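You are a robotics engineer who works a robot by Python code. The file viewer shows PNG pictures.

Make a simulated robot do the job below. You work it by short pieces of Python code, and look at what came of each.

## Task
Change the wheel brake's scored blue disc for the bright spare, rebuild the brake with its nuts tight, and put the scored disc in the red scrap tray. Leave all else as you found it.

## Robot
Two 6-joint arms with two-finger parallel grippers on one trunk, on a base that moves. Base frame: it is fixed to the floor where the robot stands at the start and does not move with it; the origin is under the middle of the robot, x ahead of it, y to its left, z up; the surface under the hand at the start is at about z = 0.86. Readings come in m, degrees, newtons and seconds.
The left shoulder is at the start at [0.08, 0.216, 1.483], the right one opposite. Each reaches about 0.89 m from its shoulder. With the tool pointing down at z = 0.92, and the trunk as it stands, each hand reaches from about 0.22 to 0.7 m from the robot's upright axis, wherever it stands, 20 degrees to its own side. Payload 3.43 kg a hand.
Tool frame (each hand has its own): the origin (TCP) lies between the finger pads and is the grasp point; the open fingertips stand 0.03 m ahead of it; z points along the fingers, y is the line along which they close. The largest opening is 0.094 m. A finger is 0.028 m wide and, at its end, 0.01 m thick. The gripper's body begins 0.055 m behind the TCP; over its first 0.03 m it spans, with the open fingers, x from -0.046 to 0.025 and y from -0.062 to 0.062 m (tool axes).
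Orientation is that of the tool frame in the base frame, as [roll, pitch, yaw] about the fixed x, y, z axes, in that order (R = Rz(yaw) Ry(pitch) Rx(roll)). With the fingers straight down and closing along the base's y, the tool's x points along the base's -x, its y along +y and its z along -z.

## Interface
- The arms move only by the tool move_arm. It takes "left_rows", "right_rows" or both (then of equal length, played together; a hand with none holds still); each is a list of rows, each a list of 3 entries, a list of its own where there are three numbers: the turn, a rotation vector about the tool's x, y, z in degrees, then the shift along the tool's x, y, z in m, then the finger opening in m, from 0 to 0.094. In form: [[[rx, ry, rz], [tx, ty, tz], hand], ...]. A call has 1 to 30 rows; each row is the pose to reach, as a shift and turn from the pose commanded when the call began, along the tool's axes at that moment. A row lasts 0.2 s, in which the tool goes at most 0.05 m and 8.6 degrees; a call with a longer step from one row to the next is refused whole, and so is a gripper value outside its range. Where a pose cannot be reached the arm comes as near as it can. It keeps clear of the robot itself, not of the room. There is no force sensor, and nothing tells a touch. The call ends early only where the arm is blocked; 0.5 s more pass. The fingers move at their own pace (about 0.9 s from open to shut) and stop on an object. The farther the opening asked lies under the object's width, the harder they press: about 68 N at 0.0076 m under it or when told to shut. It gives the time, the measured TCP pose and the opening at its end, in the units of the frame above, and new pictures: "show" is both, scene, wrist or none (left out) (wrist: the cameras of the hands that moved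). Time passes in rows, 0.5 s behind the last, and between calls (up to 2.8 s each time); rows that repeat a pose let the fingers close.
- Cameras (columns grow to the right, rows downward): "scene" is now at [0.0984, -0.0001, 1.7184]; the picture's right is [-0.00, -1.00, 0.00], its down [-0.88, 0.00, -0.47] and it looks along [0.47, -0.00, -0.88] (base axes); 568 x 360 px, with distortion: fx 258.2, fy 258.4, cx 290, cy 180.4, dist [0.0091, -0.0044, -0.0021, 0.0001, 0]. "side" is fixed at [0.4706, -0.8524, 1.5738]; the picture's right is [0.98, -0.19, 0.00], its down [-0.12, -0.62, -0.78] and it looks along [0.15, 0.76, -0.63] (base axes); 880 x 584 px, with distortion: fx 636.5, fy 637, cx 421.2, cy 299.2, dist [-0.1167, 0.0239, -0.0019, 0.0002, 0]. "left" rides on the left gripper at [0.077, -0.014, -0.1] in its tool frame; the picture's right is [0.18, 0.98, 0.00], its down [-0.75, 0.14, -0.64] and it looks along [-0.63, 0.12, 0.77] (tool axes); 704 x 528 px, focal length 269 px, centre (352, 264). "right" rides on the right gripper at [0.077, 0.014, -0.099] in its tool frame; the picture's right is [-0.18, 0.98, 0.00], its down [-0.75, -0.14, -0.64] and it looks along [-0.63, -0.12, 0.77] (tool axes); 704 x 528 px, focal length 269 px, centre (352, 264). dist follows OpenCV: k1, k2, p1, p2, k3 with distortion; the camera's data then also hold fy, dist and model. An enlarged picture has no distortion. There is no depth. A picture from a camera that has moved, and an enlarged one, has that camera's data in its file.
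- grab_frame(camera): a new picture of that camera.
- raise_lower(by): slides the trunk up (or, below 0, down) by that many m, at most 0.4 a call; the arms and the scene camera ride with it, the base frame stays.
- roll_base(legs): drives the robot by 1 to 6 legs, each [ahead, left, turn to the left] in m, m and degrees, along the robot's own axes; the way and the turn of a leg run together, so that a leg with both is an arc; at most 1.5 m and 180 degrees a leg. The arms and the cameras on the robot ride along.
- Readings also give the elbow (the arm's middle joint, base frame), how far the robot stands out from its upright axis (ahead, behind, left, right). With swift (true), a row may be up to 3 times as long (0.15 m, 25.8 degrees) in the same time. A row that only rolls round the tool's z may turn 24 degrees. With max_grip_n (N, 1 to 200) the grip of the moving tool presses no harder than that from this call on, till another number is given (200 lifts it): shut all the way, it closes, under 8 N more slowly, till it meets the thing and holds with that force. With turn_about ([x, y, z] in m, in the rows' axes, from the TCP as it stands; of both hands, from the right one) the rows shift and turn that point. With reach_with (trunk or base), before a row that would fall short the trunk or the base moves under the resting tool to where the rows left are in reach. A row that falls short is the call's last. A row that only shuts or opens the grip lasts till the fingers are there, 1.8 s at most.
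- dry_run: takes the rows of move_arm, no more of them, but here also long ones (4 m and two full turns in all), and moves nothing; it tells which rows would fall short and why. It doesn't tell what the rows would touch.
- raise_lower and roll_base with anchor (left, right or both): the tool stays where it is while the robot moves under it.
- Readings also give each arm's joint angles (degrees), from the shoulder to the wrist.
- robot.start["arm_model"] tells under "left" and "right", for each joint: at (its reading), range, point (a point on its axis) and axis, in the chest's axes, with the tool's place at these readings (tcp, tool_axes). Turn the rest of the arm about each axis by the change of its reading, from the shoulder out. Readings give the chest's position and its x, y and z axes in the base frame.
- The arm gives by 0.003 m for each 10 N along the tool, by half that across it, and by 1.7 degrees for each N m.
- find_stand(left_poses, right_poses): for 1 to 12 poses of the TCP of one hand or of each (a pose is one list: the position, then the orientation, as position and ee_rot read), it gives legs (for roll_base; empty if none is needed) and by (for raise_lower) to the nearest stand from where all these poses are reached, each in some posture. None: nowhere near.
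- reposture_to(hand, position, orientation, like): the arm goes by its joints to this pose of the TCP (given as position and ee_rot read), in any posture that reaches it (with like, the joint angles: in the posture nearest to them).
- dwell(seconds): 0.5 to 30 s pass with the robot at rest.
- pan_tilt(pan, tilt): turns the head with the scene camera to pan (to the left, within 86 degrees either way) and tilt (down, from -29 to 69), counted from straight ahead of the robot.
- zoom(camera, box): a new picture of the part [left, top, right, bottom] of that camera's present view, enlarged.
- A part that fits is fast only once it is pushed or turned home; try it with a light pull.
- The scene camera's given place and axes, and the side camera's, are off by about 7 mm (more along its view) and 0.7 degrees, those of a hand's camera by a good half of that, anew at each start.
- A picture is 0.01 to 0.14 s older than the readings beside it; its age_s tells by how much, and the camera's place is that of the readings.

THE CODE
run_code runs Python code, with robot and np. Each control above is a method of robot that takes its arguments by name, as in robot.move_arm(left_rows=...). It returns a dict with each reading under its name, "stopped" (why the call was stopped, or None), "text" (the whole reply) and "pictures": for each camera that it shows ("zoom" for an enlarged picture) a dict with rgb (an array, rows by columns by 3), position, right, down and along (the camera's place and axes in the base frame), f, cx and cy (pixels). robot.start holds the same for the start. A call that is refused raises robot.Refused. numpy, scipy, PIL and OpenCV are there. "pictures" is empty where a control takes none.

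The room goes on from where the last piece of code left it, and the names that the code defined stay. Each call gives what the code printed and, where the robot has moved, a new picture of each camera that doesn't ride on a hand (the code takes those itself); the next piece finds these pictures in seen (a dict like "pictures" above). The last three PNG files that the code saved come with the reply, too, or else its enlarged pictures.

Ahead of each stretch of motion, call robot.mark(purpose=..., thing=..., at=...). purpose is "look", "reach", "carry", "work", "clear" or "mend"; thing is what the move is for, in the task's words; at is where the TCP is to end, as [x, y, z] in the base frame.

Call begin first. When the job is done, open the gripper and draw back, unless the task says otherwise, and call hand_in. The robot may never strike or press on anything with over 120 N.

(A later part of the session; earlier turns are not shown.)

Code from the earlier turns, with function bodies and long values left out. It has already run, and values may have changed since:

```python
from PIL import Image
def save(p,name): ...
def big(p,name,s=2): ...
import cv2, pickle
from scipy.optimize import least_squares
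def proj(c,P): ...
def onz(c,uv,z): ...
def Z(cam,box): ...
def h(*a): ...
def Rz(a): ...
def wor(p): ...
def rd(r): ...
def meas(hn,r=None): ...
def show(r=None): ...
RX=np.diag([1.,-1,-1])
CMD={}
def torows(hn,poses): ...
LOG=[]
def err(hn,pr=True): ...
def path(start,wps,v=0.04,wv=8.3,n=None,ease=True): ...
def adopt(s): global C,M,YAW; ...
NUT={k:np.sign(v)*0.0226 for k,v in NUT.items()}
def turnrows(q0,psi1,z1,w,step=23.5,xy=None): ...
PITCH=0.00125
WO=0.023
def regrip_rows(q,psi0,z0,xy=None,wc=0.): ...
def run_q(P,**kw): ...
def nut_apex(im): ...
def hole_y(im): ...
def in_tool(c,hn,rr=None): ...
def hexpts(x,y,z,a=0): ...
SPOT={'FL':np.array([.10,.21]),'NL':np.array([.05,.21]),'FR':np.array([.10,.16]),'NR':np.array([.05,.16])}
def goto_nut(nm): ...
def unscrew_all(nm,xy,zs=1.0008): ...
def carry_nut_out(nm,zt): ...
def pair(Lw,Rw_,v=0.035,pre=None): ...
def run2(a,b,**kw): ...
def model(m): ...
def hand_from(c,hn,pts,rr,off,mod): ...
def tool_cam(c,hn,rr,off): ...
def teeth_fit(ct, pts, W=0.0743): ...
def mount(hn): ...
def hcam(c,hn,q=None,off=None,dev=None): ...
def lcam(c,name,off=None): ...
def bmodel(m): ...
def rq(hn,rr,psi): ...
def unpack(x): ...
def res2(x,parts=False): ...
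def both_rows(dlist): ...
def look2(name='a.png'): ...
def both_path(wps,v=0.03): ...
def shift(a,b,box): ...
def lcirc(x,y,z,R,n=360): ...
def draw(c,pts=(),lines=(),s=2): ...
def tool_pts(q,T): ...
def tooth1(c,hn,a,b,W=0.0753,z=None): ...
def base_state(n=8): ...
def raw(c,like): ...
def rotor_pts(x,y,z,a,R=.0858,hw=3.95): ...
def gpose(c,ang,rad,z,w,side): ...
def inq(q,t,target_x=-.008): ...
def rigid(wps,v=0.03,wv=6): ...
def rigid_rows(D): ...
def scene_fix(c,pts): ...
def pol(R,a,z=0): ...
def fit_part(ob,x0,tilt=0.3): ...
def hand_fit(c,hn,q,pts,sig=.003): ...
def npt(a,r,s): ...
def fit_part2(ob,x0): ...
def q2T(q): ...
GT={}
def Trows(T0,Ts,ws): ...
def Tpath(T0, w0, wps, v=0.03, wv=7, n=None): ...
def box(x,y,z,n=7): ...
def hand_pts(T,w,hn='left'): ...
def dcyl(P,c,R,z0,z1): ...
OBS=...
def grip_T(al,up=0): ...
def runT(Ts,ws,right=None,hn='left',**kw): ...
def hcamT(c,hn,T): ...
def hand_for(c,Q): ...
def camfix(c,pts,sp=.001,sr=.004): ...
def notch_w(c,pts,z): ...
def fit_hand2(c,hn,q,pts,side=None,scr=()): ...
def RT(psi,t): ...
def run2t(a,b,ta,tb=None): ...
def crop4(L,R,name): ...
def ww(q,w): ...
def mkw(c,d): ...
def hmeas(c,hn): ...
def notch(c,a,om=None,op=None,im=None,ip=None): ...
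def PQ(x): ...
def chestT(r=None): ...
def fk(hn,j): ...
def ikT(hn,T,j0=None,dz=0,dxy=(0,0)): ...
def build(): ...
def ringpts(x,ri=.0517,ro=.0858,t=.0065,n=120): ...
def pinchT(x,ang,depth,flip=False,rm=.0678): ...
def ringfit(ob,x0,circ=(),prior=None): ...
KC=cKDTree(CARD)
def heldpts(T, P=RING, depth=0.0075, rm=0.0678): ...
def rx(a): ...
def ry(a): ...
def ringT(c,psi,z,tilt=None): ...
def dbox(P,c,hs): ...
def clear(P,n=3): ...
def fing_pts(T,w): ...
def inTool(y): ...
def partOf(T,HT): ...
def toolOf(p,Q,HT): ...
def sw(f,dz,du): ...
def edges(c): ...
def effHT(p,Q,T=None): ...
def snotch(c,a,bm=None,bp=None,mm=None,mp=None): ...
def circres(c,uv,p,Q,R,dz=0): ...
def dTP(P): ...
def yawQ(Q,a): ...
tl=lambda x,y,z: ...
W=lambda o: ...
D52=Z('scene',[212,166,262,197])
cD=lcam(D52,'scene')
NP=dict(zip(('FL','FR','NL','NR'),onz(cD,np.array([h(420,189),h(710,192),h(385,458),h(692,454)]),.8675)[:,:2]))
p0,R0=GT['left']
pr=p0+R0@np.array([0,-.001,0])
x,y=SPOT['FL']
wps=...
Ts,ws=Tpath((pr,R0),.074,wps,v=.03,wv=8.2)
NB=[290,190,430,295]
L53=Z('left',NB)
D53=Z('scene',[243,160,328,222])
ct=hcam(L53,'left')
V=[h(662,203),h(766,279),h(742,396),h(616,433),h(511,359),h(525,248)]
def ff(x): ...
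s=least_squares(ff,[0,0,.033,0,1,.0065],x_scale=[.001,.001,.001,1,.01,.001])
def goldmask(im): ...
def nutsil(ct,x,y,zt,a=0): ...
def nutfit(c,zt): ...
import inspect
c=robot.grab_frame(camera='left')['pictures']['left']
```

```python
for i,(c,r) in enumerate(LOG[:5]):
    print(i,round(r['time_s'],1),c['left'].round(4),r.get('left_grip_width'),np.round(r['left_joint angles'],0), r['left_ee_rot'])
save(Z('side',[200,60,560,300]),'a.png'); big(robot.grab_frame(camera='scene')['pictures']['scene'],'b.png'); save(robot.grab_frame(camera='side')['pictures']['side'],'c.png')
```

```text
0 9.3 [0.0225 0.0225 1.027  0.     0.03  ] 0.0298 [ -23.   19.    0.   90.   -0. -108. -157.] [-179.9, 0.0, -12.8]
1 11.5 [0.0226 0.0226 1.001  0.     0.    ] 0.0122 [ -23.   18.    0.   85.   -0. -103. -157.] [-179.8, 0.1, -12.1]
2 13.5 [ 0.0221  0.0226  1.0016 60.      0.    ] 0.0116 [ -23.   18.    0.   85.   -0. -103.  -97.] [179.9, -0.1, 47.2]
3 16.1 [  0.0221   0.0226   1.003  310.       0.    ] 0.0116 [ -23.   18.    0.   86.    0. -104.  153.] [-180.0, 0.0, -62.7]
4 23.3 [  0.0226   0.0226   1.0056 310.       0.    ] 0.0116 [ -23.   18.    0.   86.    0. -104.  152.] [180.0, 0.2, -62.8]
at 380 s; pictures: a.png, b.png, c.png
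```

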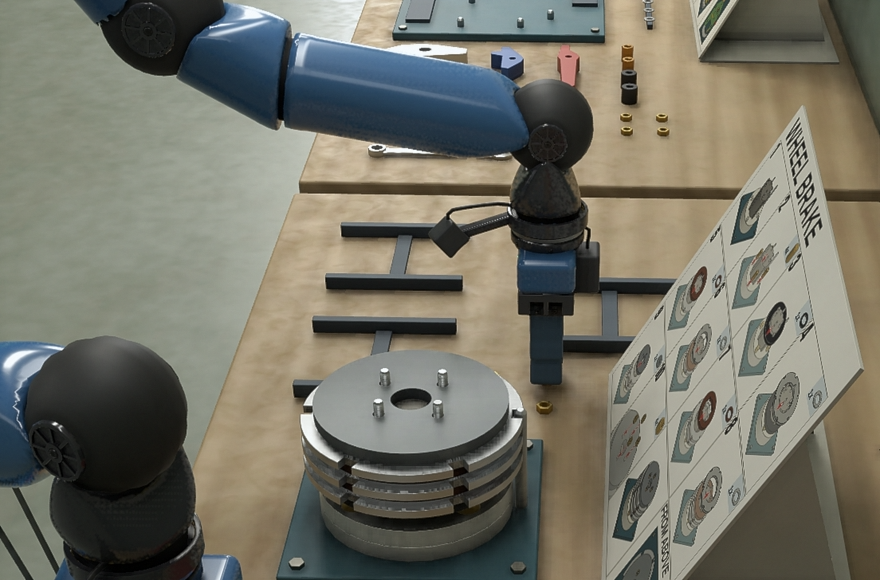

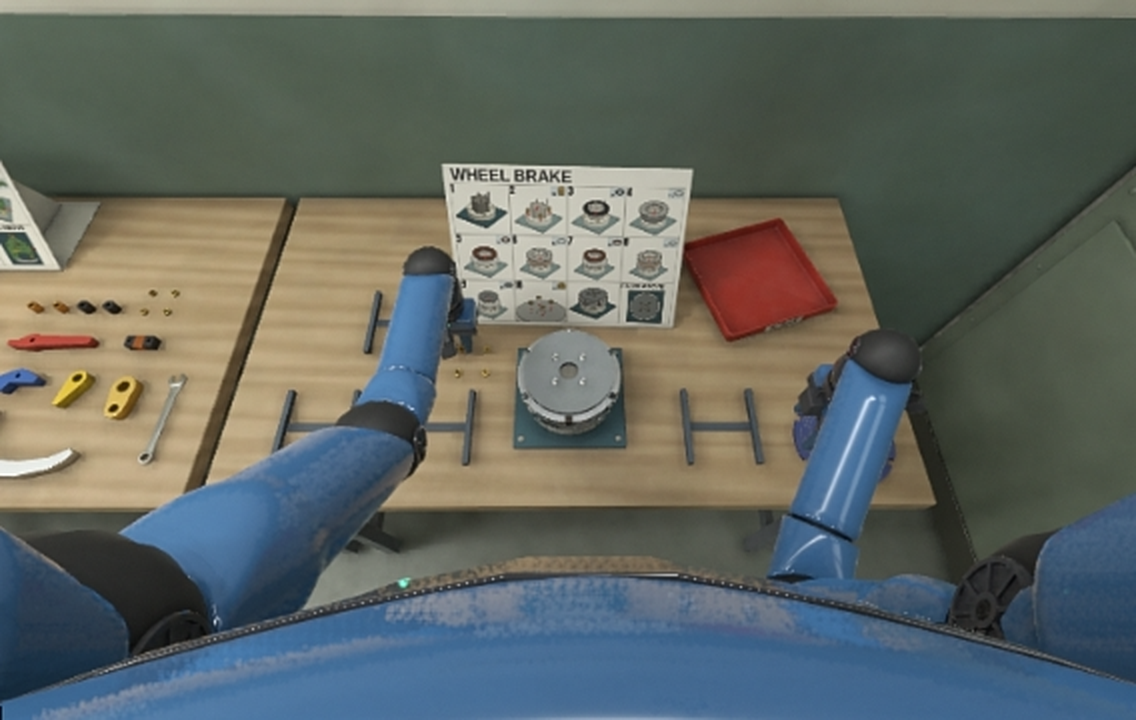

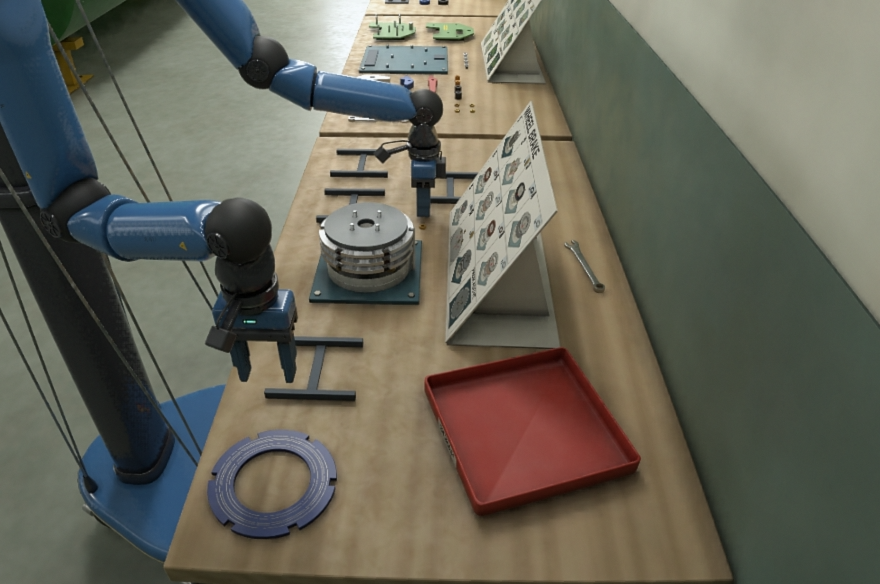

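```python
q=np.array([.1002,.2095,.8930,180,WO])
robot.mark(purpose='reach',thing='far-left nut',at=wor(q[:3]).ravel().tolist())
r=run_q(path(CMD['left'],[q],v=.006)+[ww(q,0)]); err('left')
p=Z('left',NB); save(p,'a.png')
print(nutfit(p,.0243))
```

```text
left cmd [  0.1002   0.2095   0.893  180.       0.    ] err mm [ 0.5  1.7 -1.5] rot [ 0.   -0.1   0.29] w 0.0118 j7 -0.5 t 381.7
(array([0.0018, 0.001 ]), 0.9539097333134693)
at 382 s; pictures: scene, side, a.png
```

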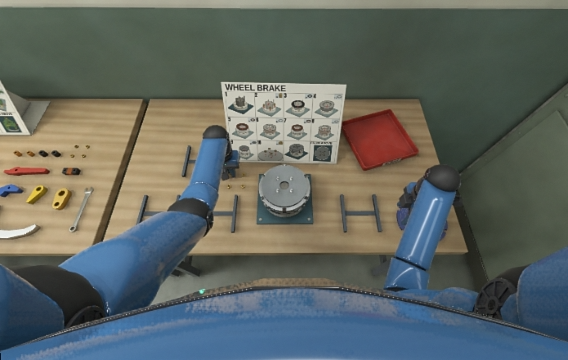

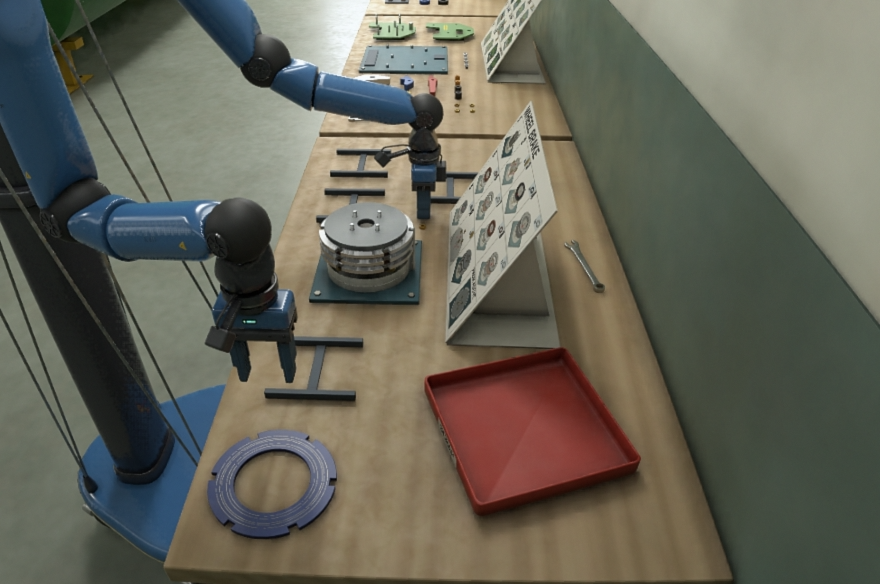

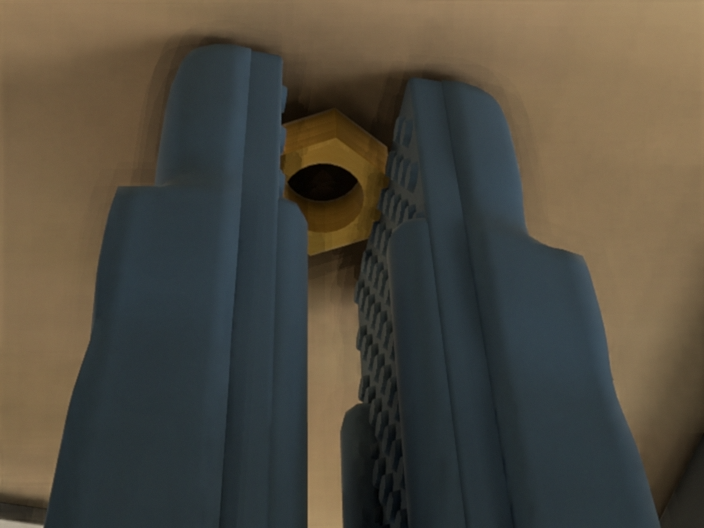

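```python
q=np.array([.0226,.0226,1.0175,300,0])
robot.mark(purpose='carry',thing='far-left nut',at=wor(q[:3]).ravel().tolist())
P=path(CMD['left'],[[.099,.205,.93,186,0],[.075,.14,1.012,232,0],[.035,.045,1.022,286,0],q],v=.04)
print(len(P),np.array(P).round(3))
r=run_q(P); err('left'); print(r['left_joint angles'])
p=Z('left',NB); save(p,'a.png'); save(Z('side',[310,185,430,270]),'b.png'); big(robot.grab_frame(camera='left')['pictures']['left'],'c.png')
```

```text
16 [[  0.1     0.208   0.912 182.716   0.   ]
 [  0.098   0.201   0.944 190.31    0.   ]
 [  0.094   0.191   0.966 198.435   0.   ]
 [  0.09    0.179   0.983 206.56    0.   ]
 [  0.086   0.167   0.996 214.686   0.   ]
 [  0.081   0.154   1.006 222.811   0.   ]
 [  0.076   0.142   1.012 230.936   0.   ]
 [  0.071   0.129   1.014 239.061   0.   ]
 [  0.065   0.115   1.017 247.186   0.   ]
 [  0.059   0.1     1.019 255.312   0.   ]
 [  0.053   0.085   1.02  263.437   0.   ]
 [  0.047   0.07    1.021 271.562   0.   ]
 [  0.04    0.056   1.022 279.687   0.   ]
 [  0.033   0.042   1.022 287.812   0.   ]
 [  0.026   0.029   1.019 295.937   0.   ]
 [  0.023   0.023   1.018 300.      0.   ]]
left cmd [  0.0226   0.0226   1.0175 300.       0.    ] err mm [ 1.6 -1.  -0.2] rot [ 0.   -0.    0.29] w 0.0119 j7 143.1 t 385.4
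[-22.6, 18.4, 0.0, 87.8, 0.1, -106.1, 143.1]
at 385 s; pictures: scene, side, a.png, b.png, c.png
```

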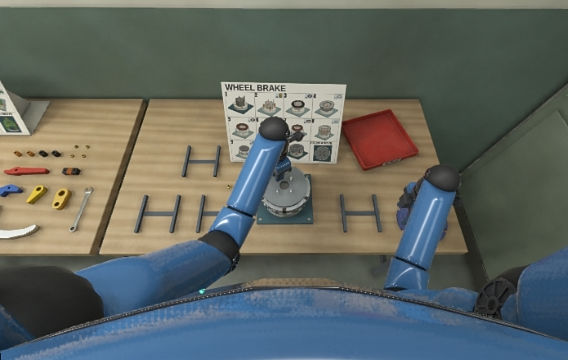

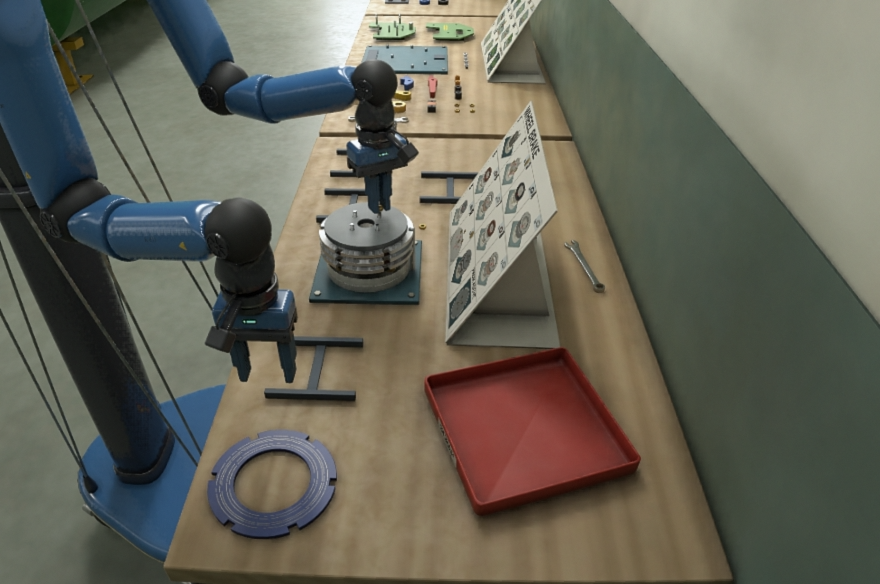

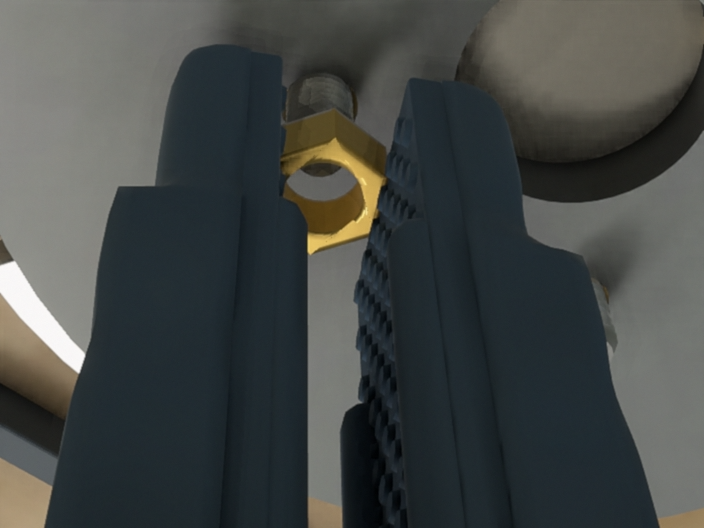

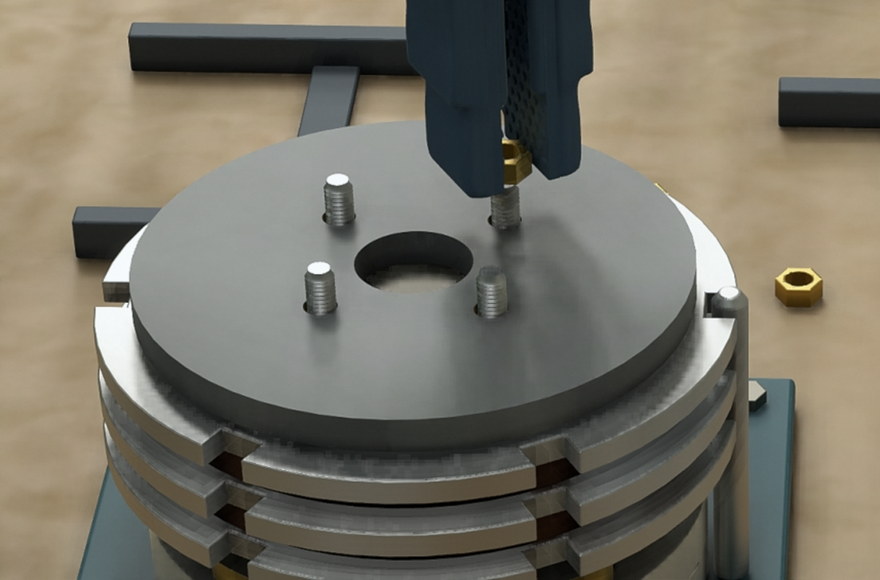

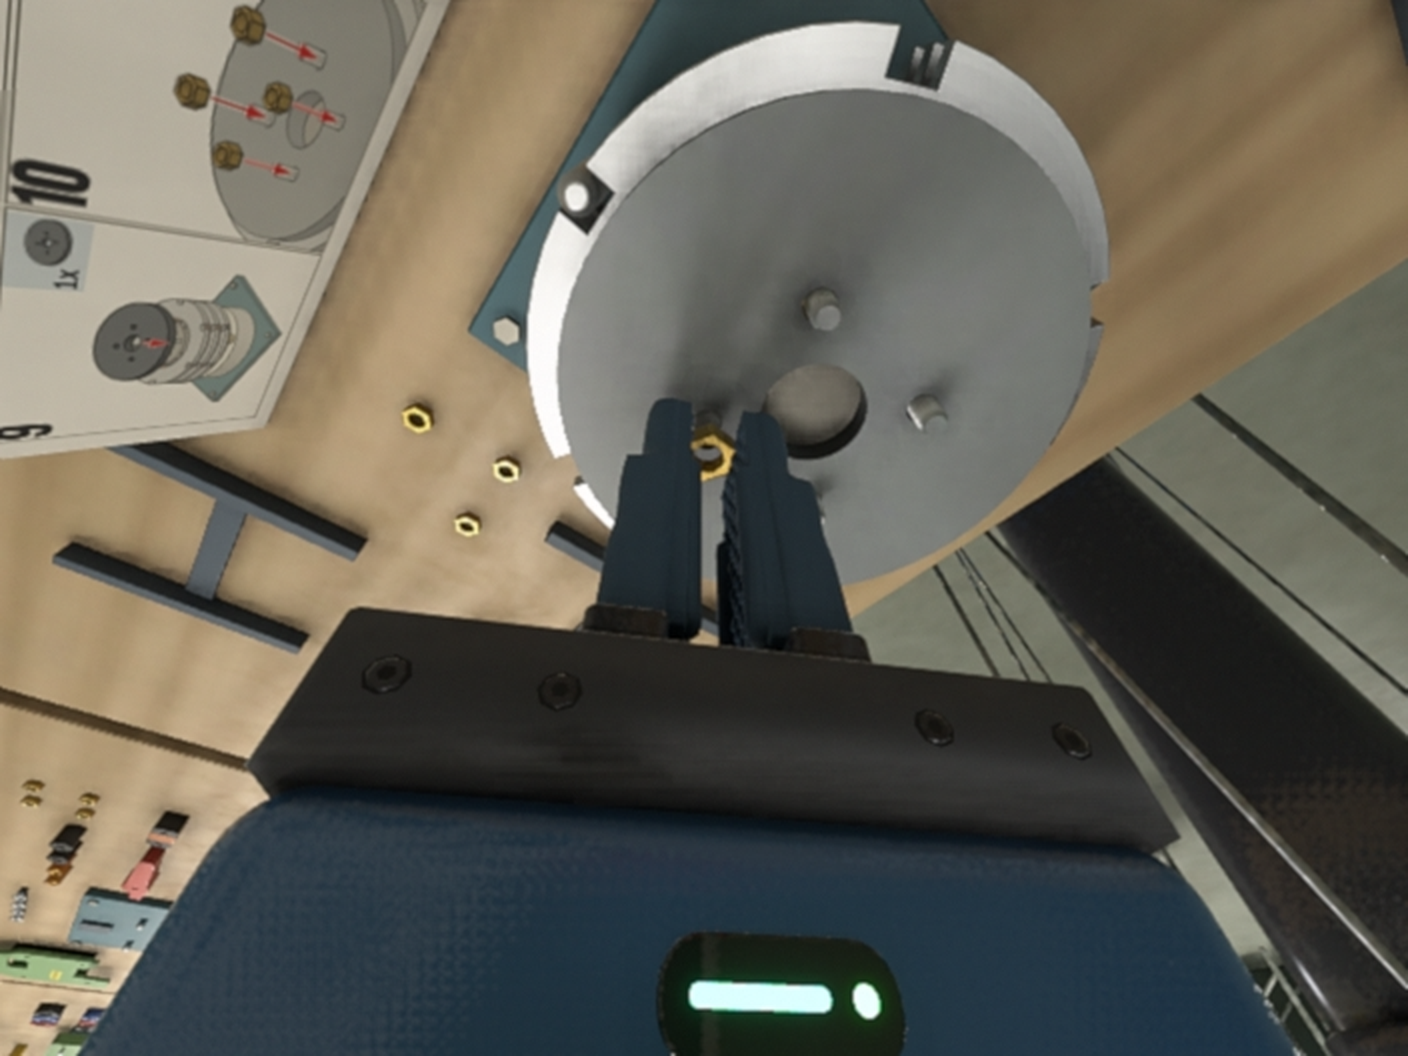

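```python
def circ3(x,y,z,r,n=40): t=np.linspace(0,2*np.pi,n); return np.c_[x+r*np.cos(t),y+r*np.sin(t),np.full(n,z)]
def ov(c,cams_curves,name,s=2):
    im=cv2.resize(c['rgb'],None,fx=s,fy=s,interpolation=cv2.INTER_CUBIC).copy()
    for cam,P,col in cams_curves:
        uv=(proj(cam,P))*s
        cv2.polylines(im,[np.round((uv-.5)*16).astype(np.int32)],True,col,1,cv2.LINE_AA,4)
    Image.fromarray(im).save(name)
def studov(c,name,zb=.0313,nx=0,ny=0,d=(0,0,0),s=2):
    q=CMD['left'].copy(); q[:3]+=d
    cl=hcam(c,'left',q); ct=hcam(c,'left')
    L=[]
    for k,v in NUT.items():
        L+= [(cl,circ3(v[0]+.0003,v[1]+.0003,.982,.0028),(255,0,0)),(cl,circ3(v[0]+.0003,v[1]+.0003,.9805,.004),(255,0,0)),(cl,circ3(v[0]+.0003,v[1]+.0003,.970,.004),(0,255,0))]
    L+=[(cl,circ3(.0003,.0003,.970,.016),(0,255,255))]
    L+=[(ct,hexpts(nx,ny,zb),(0,0,255)),(ct,hexpts(nx,ny,zb-.0065),(0,0,255)),(ct,circ3(nx,ny,zb-.0065,.0042),(0,0,255))]
    ov(c,L,name,s)
p=Z('left',[290,130,490,280]); studov(p,'a.png',d=(0,0,-.0013))
```

```text
at 385 s; pictures: a.png
```

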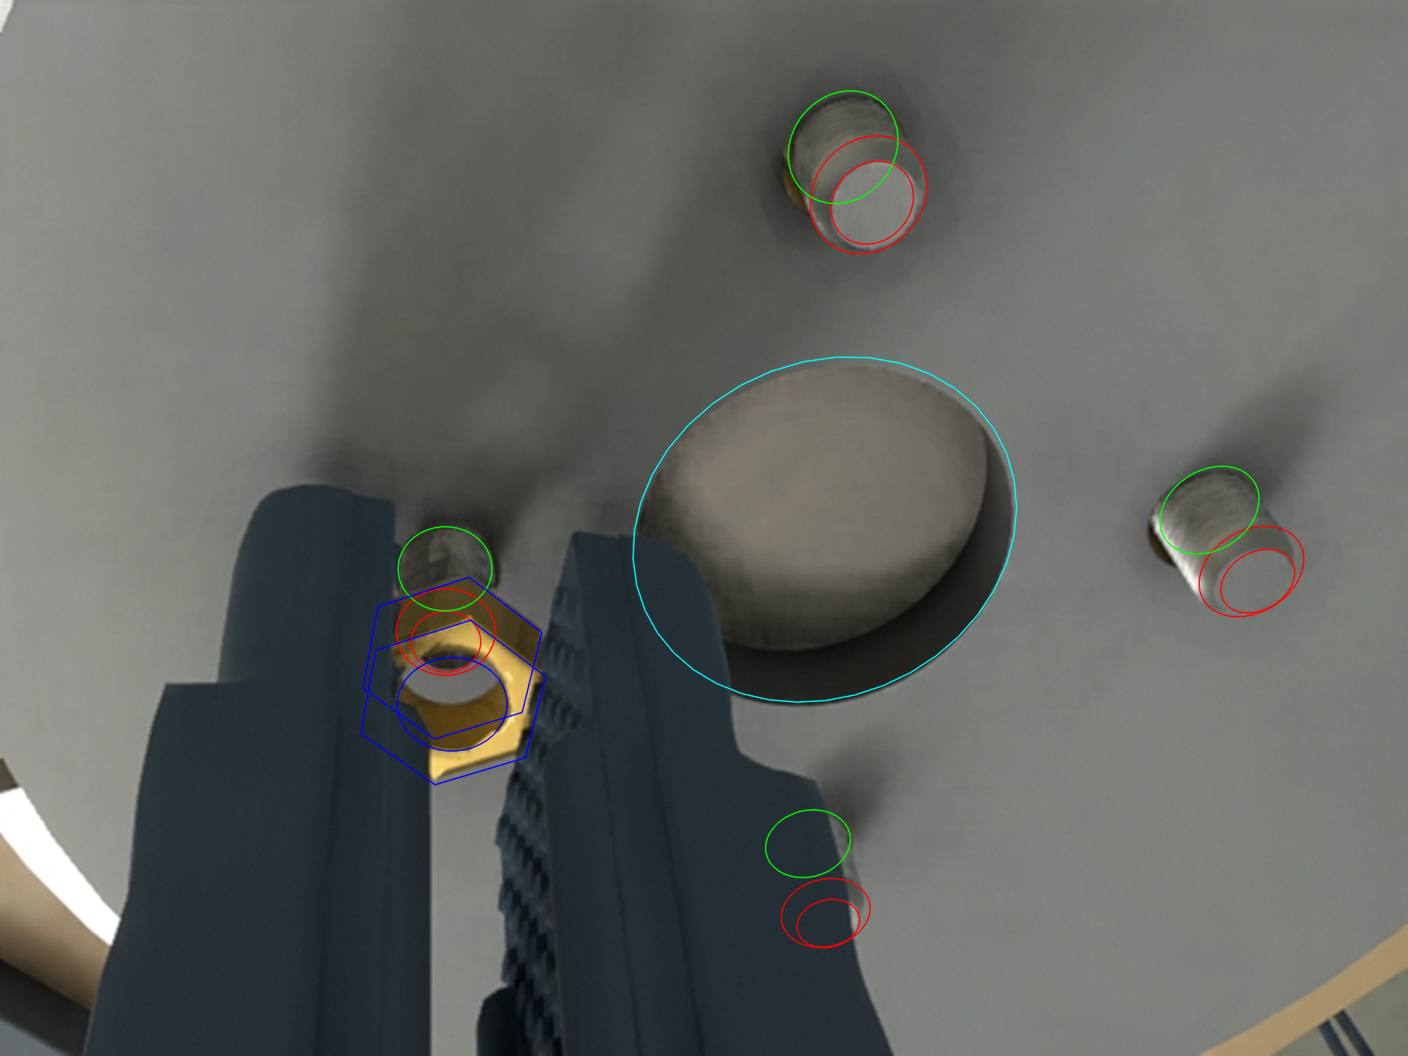

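```python
q=np.array([.0229,.0229,1.0070,300,0])
robot.mark(purpose='carry',thing='far-left nut',at=wor(q[:3]).ravel().tolist())
r=run_q(path(CMD['left'],[[.0229,.0229,1.0145,300,0],q],v=.003)); err('left')
p=Z('left',[290,130,490,280]); studov(p,'a.png',d=(0,0,-.0013)); save(Z('side',[340,190,410,240]),'b.png')
```

```text
left cmd [  0.0229   0.0229   1.007  300.       0.    ] err mm [-0.4  0.2 -0.2] rot [-0.    0.    0.19] w 0.0119 j7 142.9 t 386.4
at 386 s; pictures: scene, side, a.png, b.png
```

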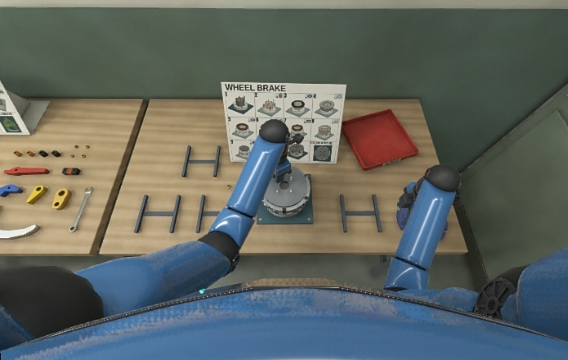

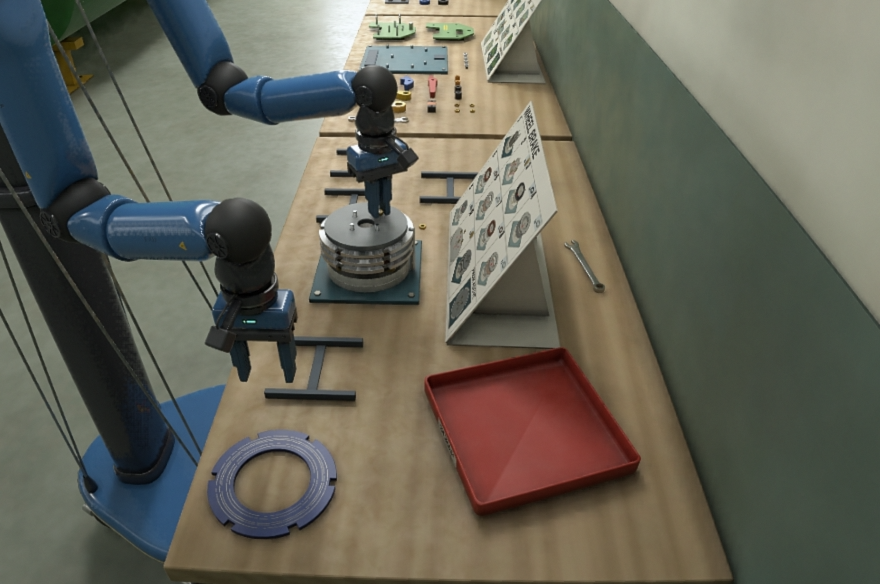

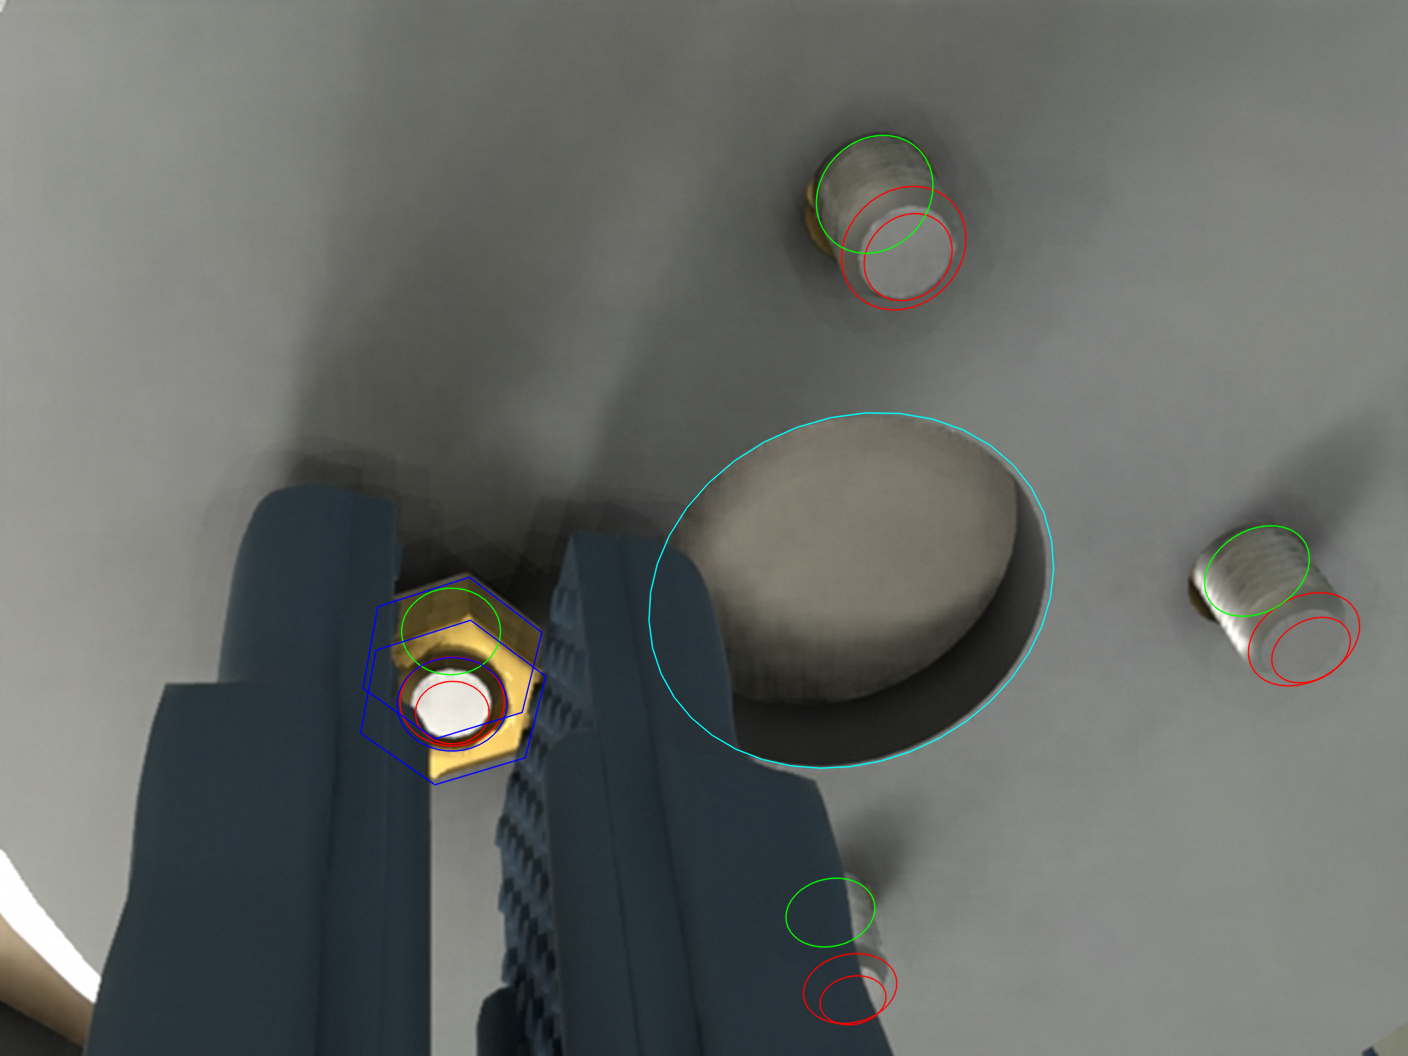

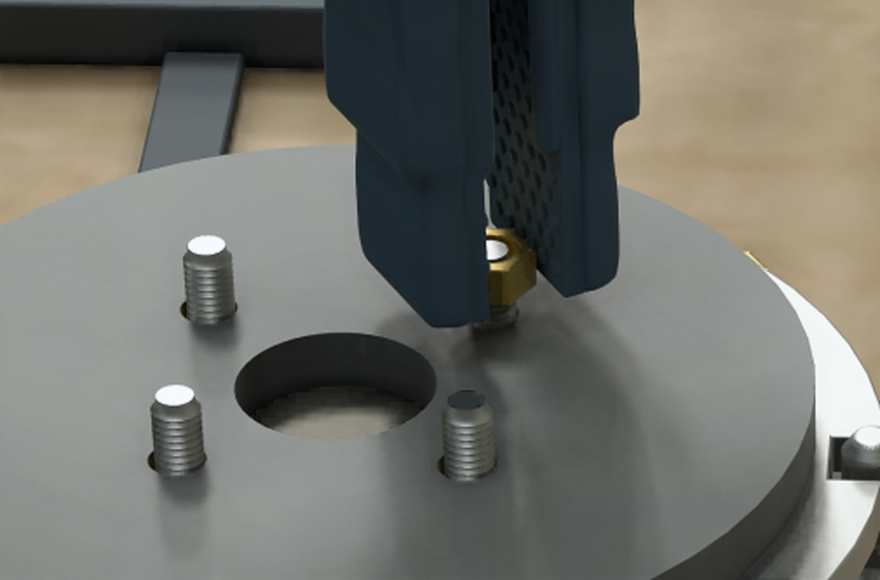

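```python
q0=CMD['left'].copy()
robot.mark(purpose='work',thing='far-left nut',at=wor([q0[0],q0[1],1.0025]).ravel().tolist())
r=run_q(turnrows(q0,0,q0[2]-PITCH*300/360,0)); err('left')
p=Z('left',[290,130,490,280]); studov(p,'a.png',d=(0,0,-.0013)); save(Z('side',[340,190,410,240]),'b.png')
```

```text
left cmd [0.0229 0.0229 1.006  0.     0.    ] err mm [ 0.4  0.2 -0.2] rot [0.2  0.2  0.29] w 0.0118 j7 -157.0 t 389.4
at 389 s; pictures: scene, side, a.png, b.png
```

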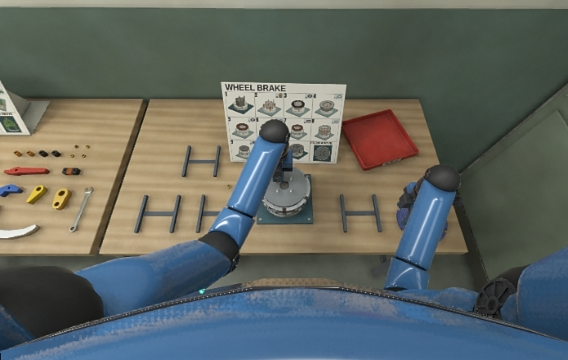

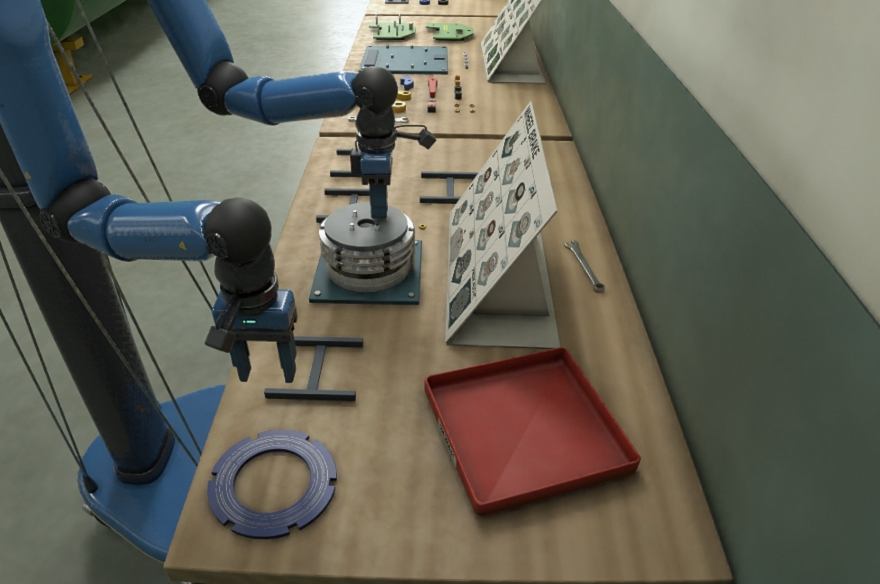

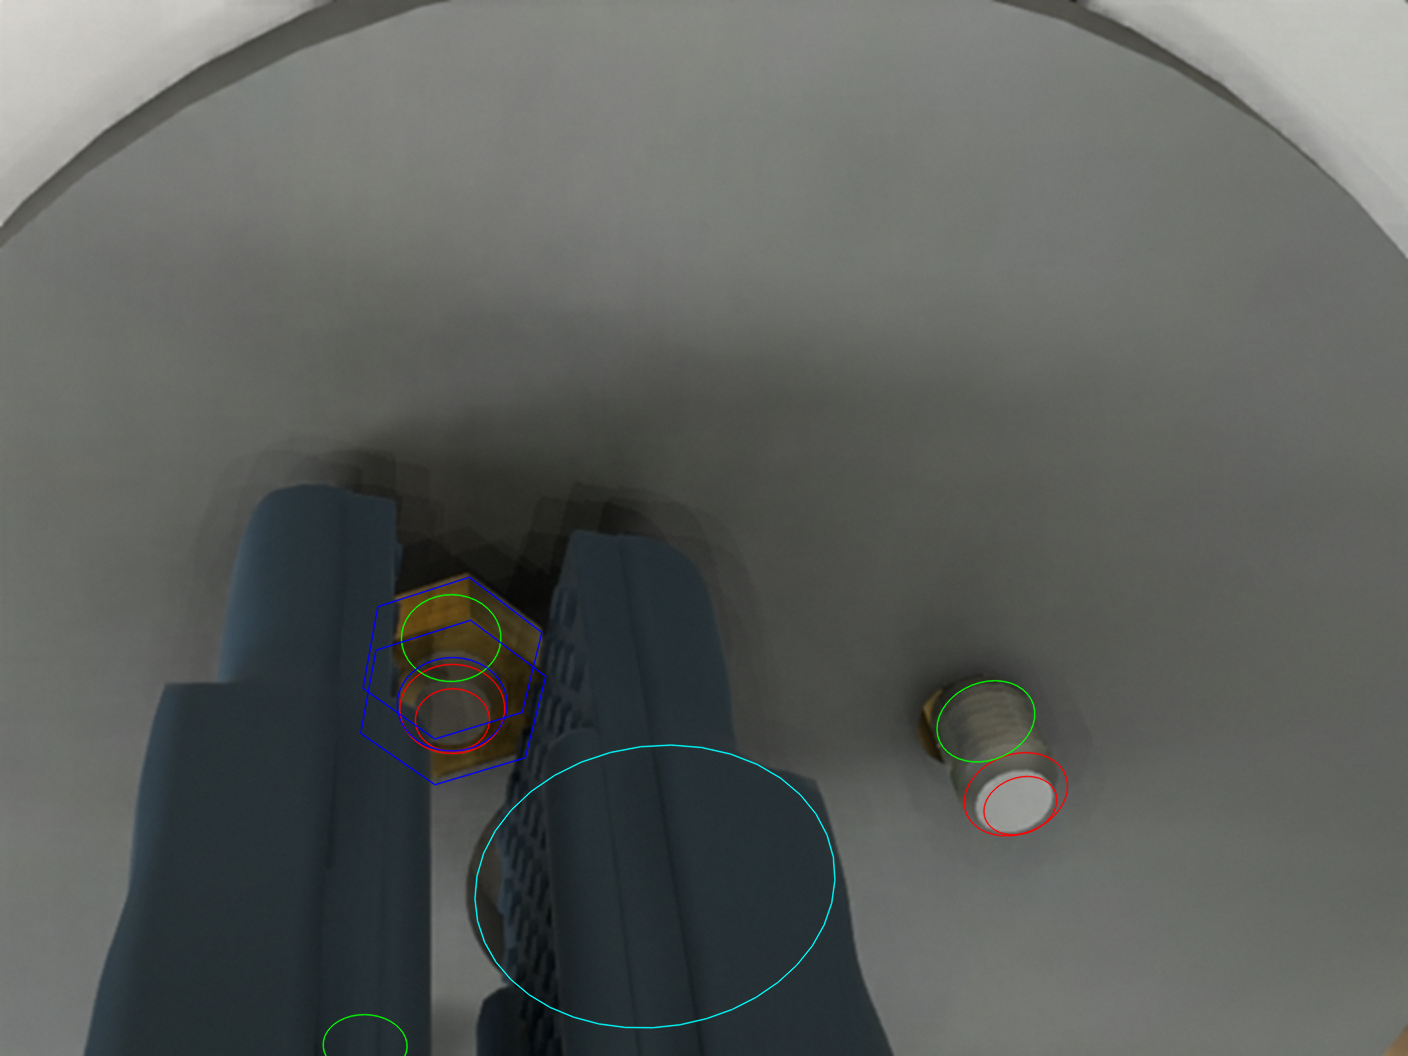

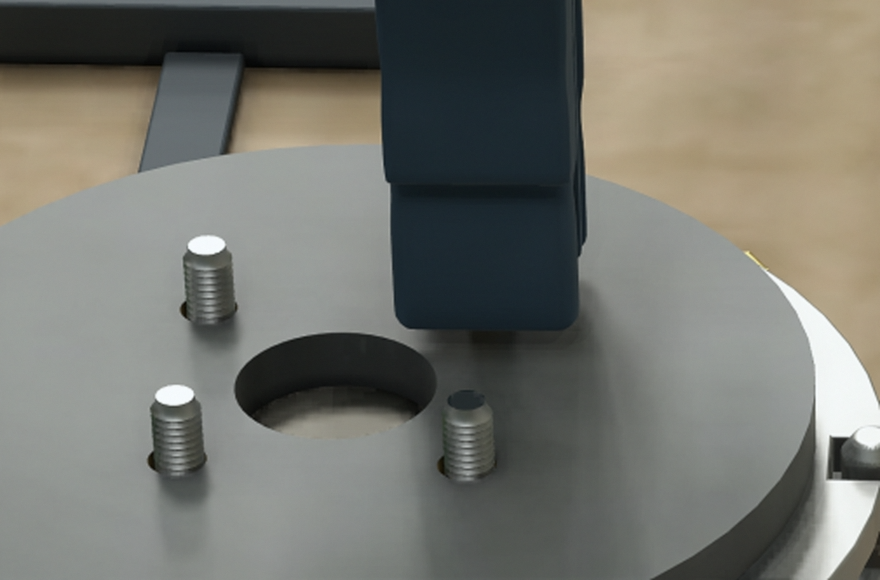

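```python
SB=[340,190,410,240]; HB=[290,130,490,280]
def stroke(z0,psi1=0,psi0=300,xy=None):
    P=regrip_rows(CMD['left'],psi0,z0,xy=xy)
    P+=turnrows(P[-1],psi1,z0-PITCH*(psi0-psi1)/360,0)
    r=run_q(P); err('left'); return r
r=stroke(1.0059)
p1=Z('left',NB)
r=stroke(CMD['left'][2])
p=Z('left',NB); 
Image.fromarray(np.hstack([p1['rgb'],p['rgb']])).save('a.png'); studov(Z('left',HB),'b.png',d=(0,0,-.0013))
```

```text
left cmd [0.0229 0.0229 1.0049 0.     0.    ] err mm [ 1.6  0.7 -2.1] rot [ 0.1   0.4  -0.01] w 0.0118 j7 -157.4 t 396.9
left cmd [0.0229 0.0229 1.0038 0.     0.    ] err mm [-0.6  0.5 -1.6] rot [ 0.1   0.3  -0.11] w 0.0118 j7 -157.4 t 404.2
at 404 s; pictures: scene, side, a.png, b.png
```

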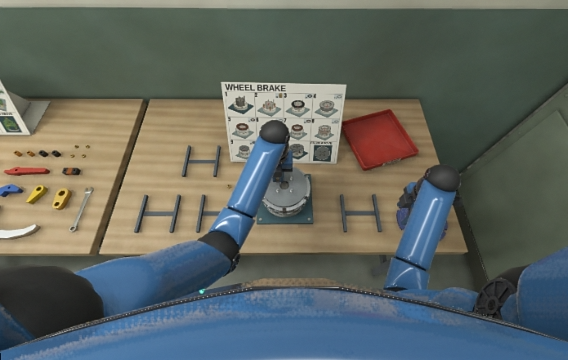

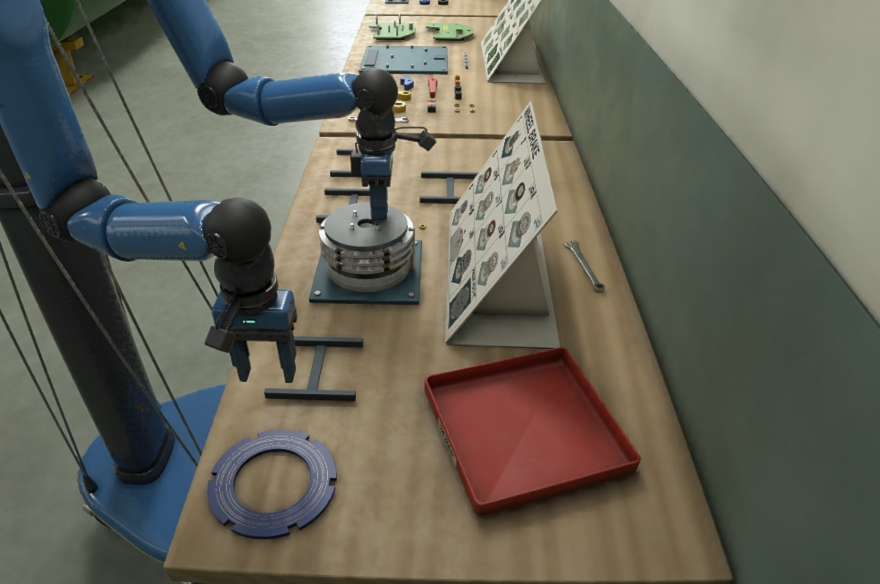

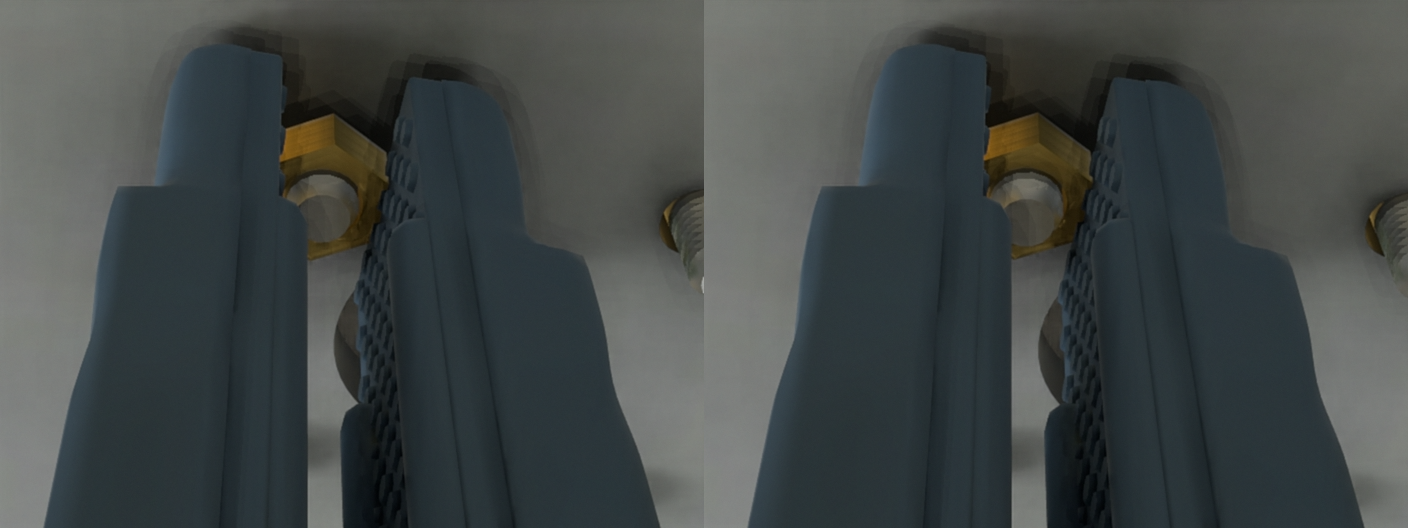

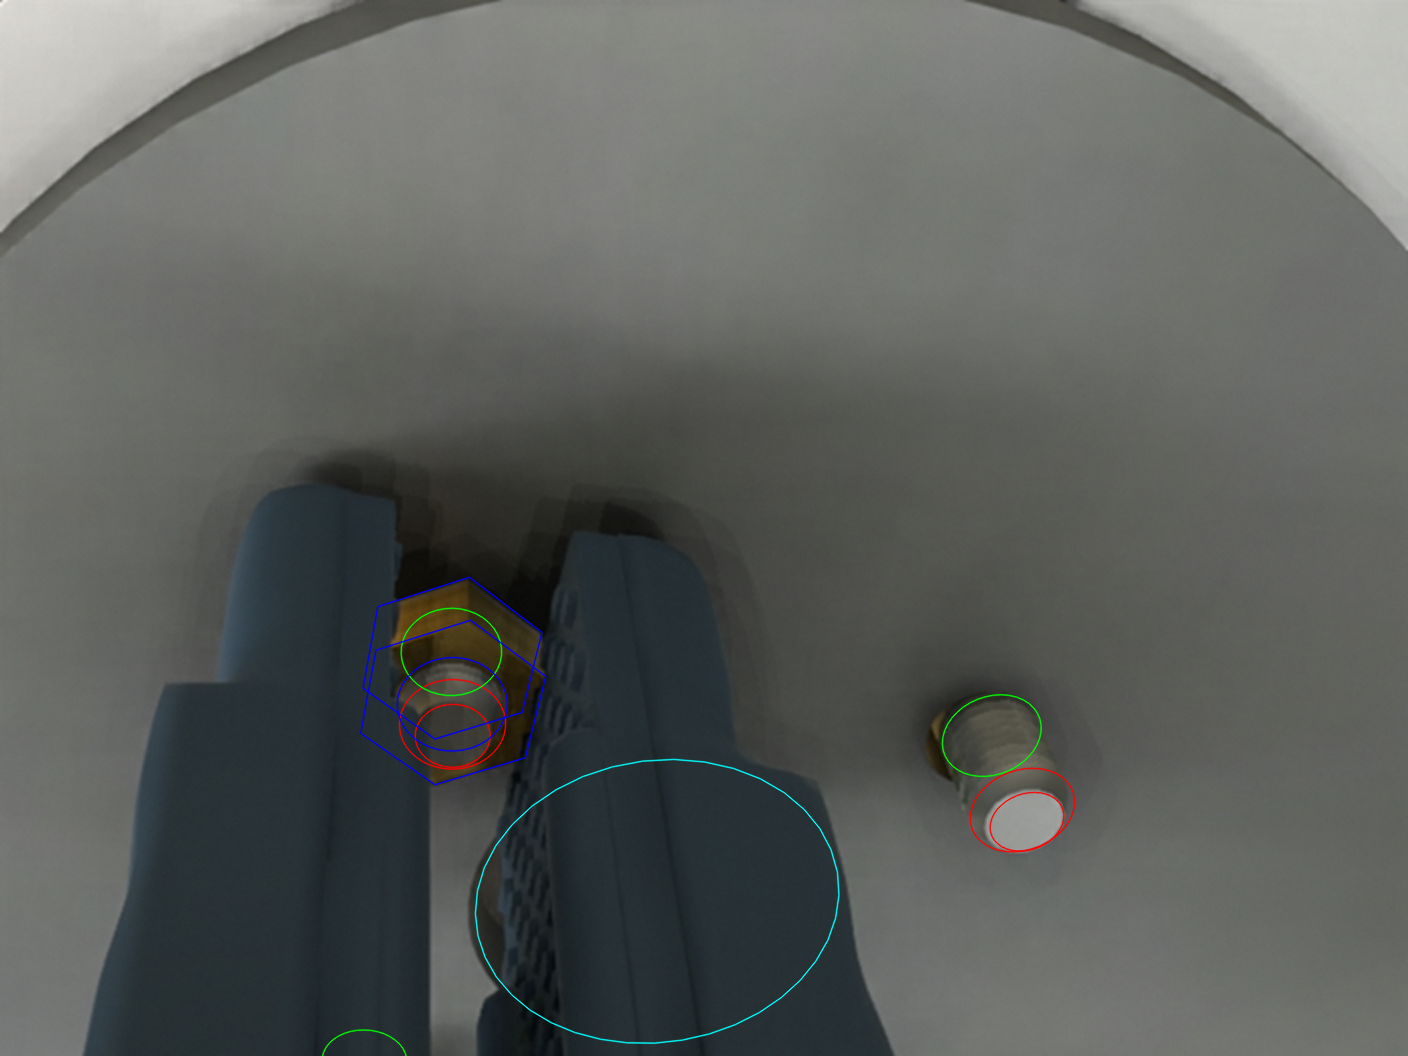

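```python
r=stroke(CMD['left'][2])
p1=Z('left',NB)
r=stroke(CMD['left'][2]+.0001,psi1=180)
p=Z('left',NB); 
Image.fromarray(np.hstack([p1['rgb'],p['rgb']])).save('a.png'); studov(Z('left',HB),'b.png',d=(0,0,-.0013)); save(Z('side',SB),'c.png')
```

```text
left cmd [0.0229 0.0229 1.0028 0.     0.    ] err mm [-0.   1.1 -2.9] rot [0.1  0.2  0.29] w 0.0118 j7 -157.0 t 411.4
left cmd [  0.0229   0.0229   1.0025 180.       0.    ] err mm [-0.4  1.3 -2.1] rot [-0.    0.1   0.09] w 0.0118 j7 22.8 t 417.3
at 417 s; pictures: scene, side, a.png, b.png, c.png
```

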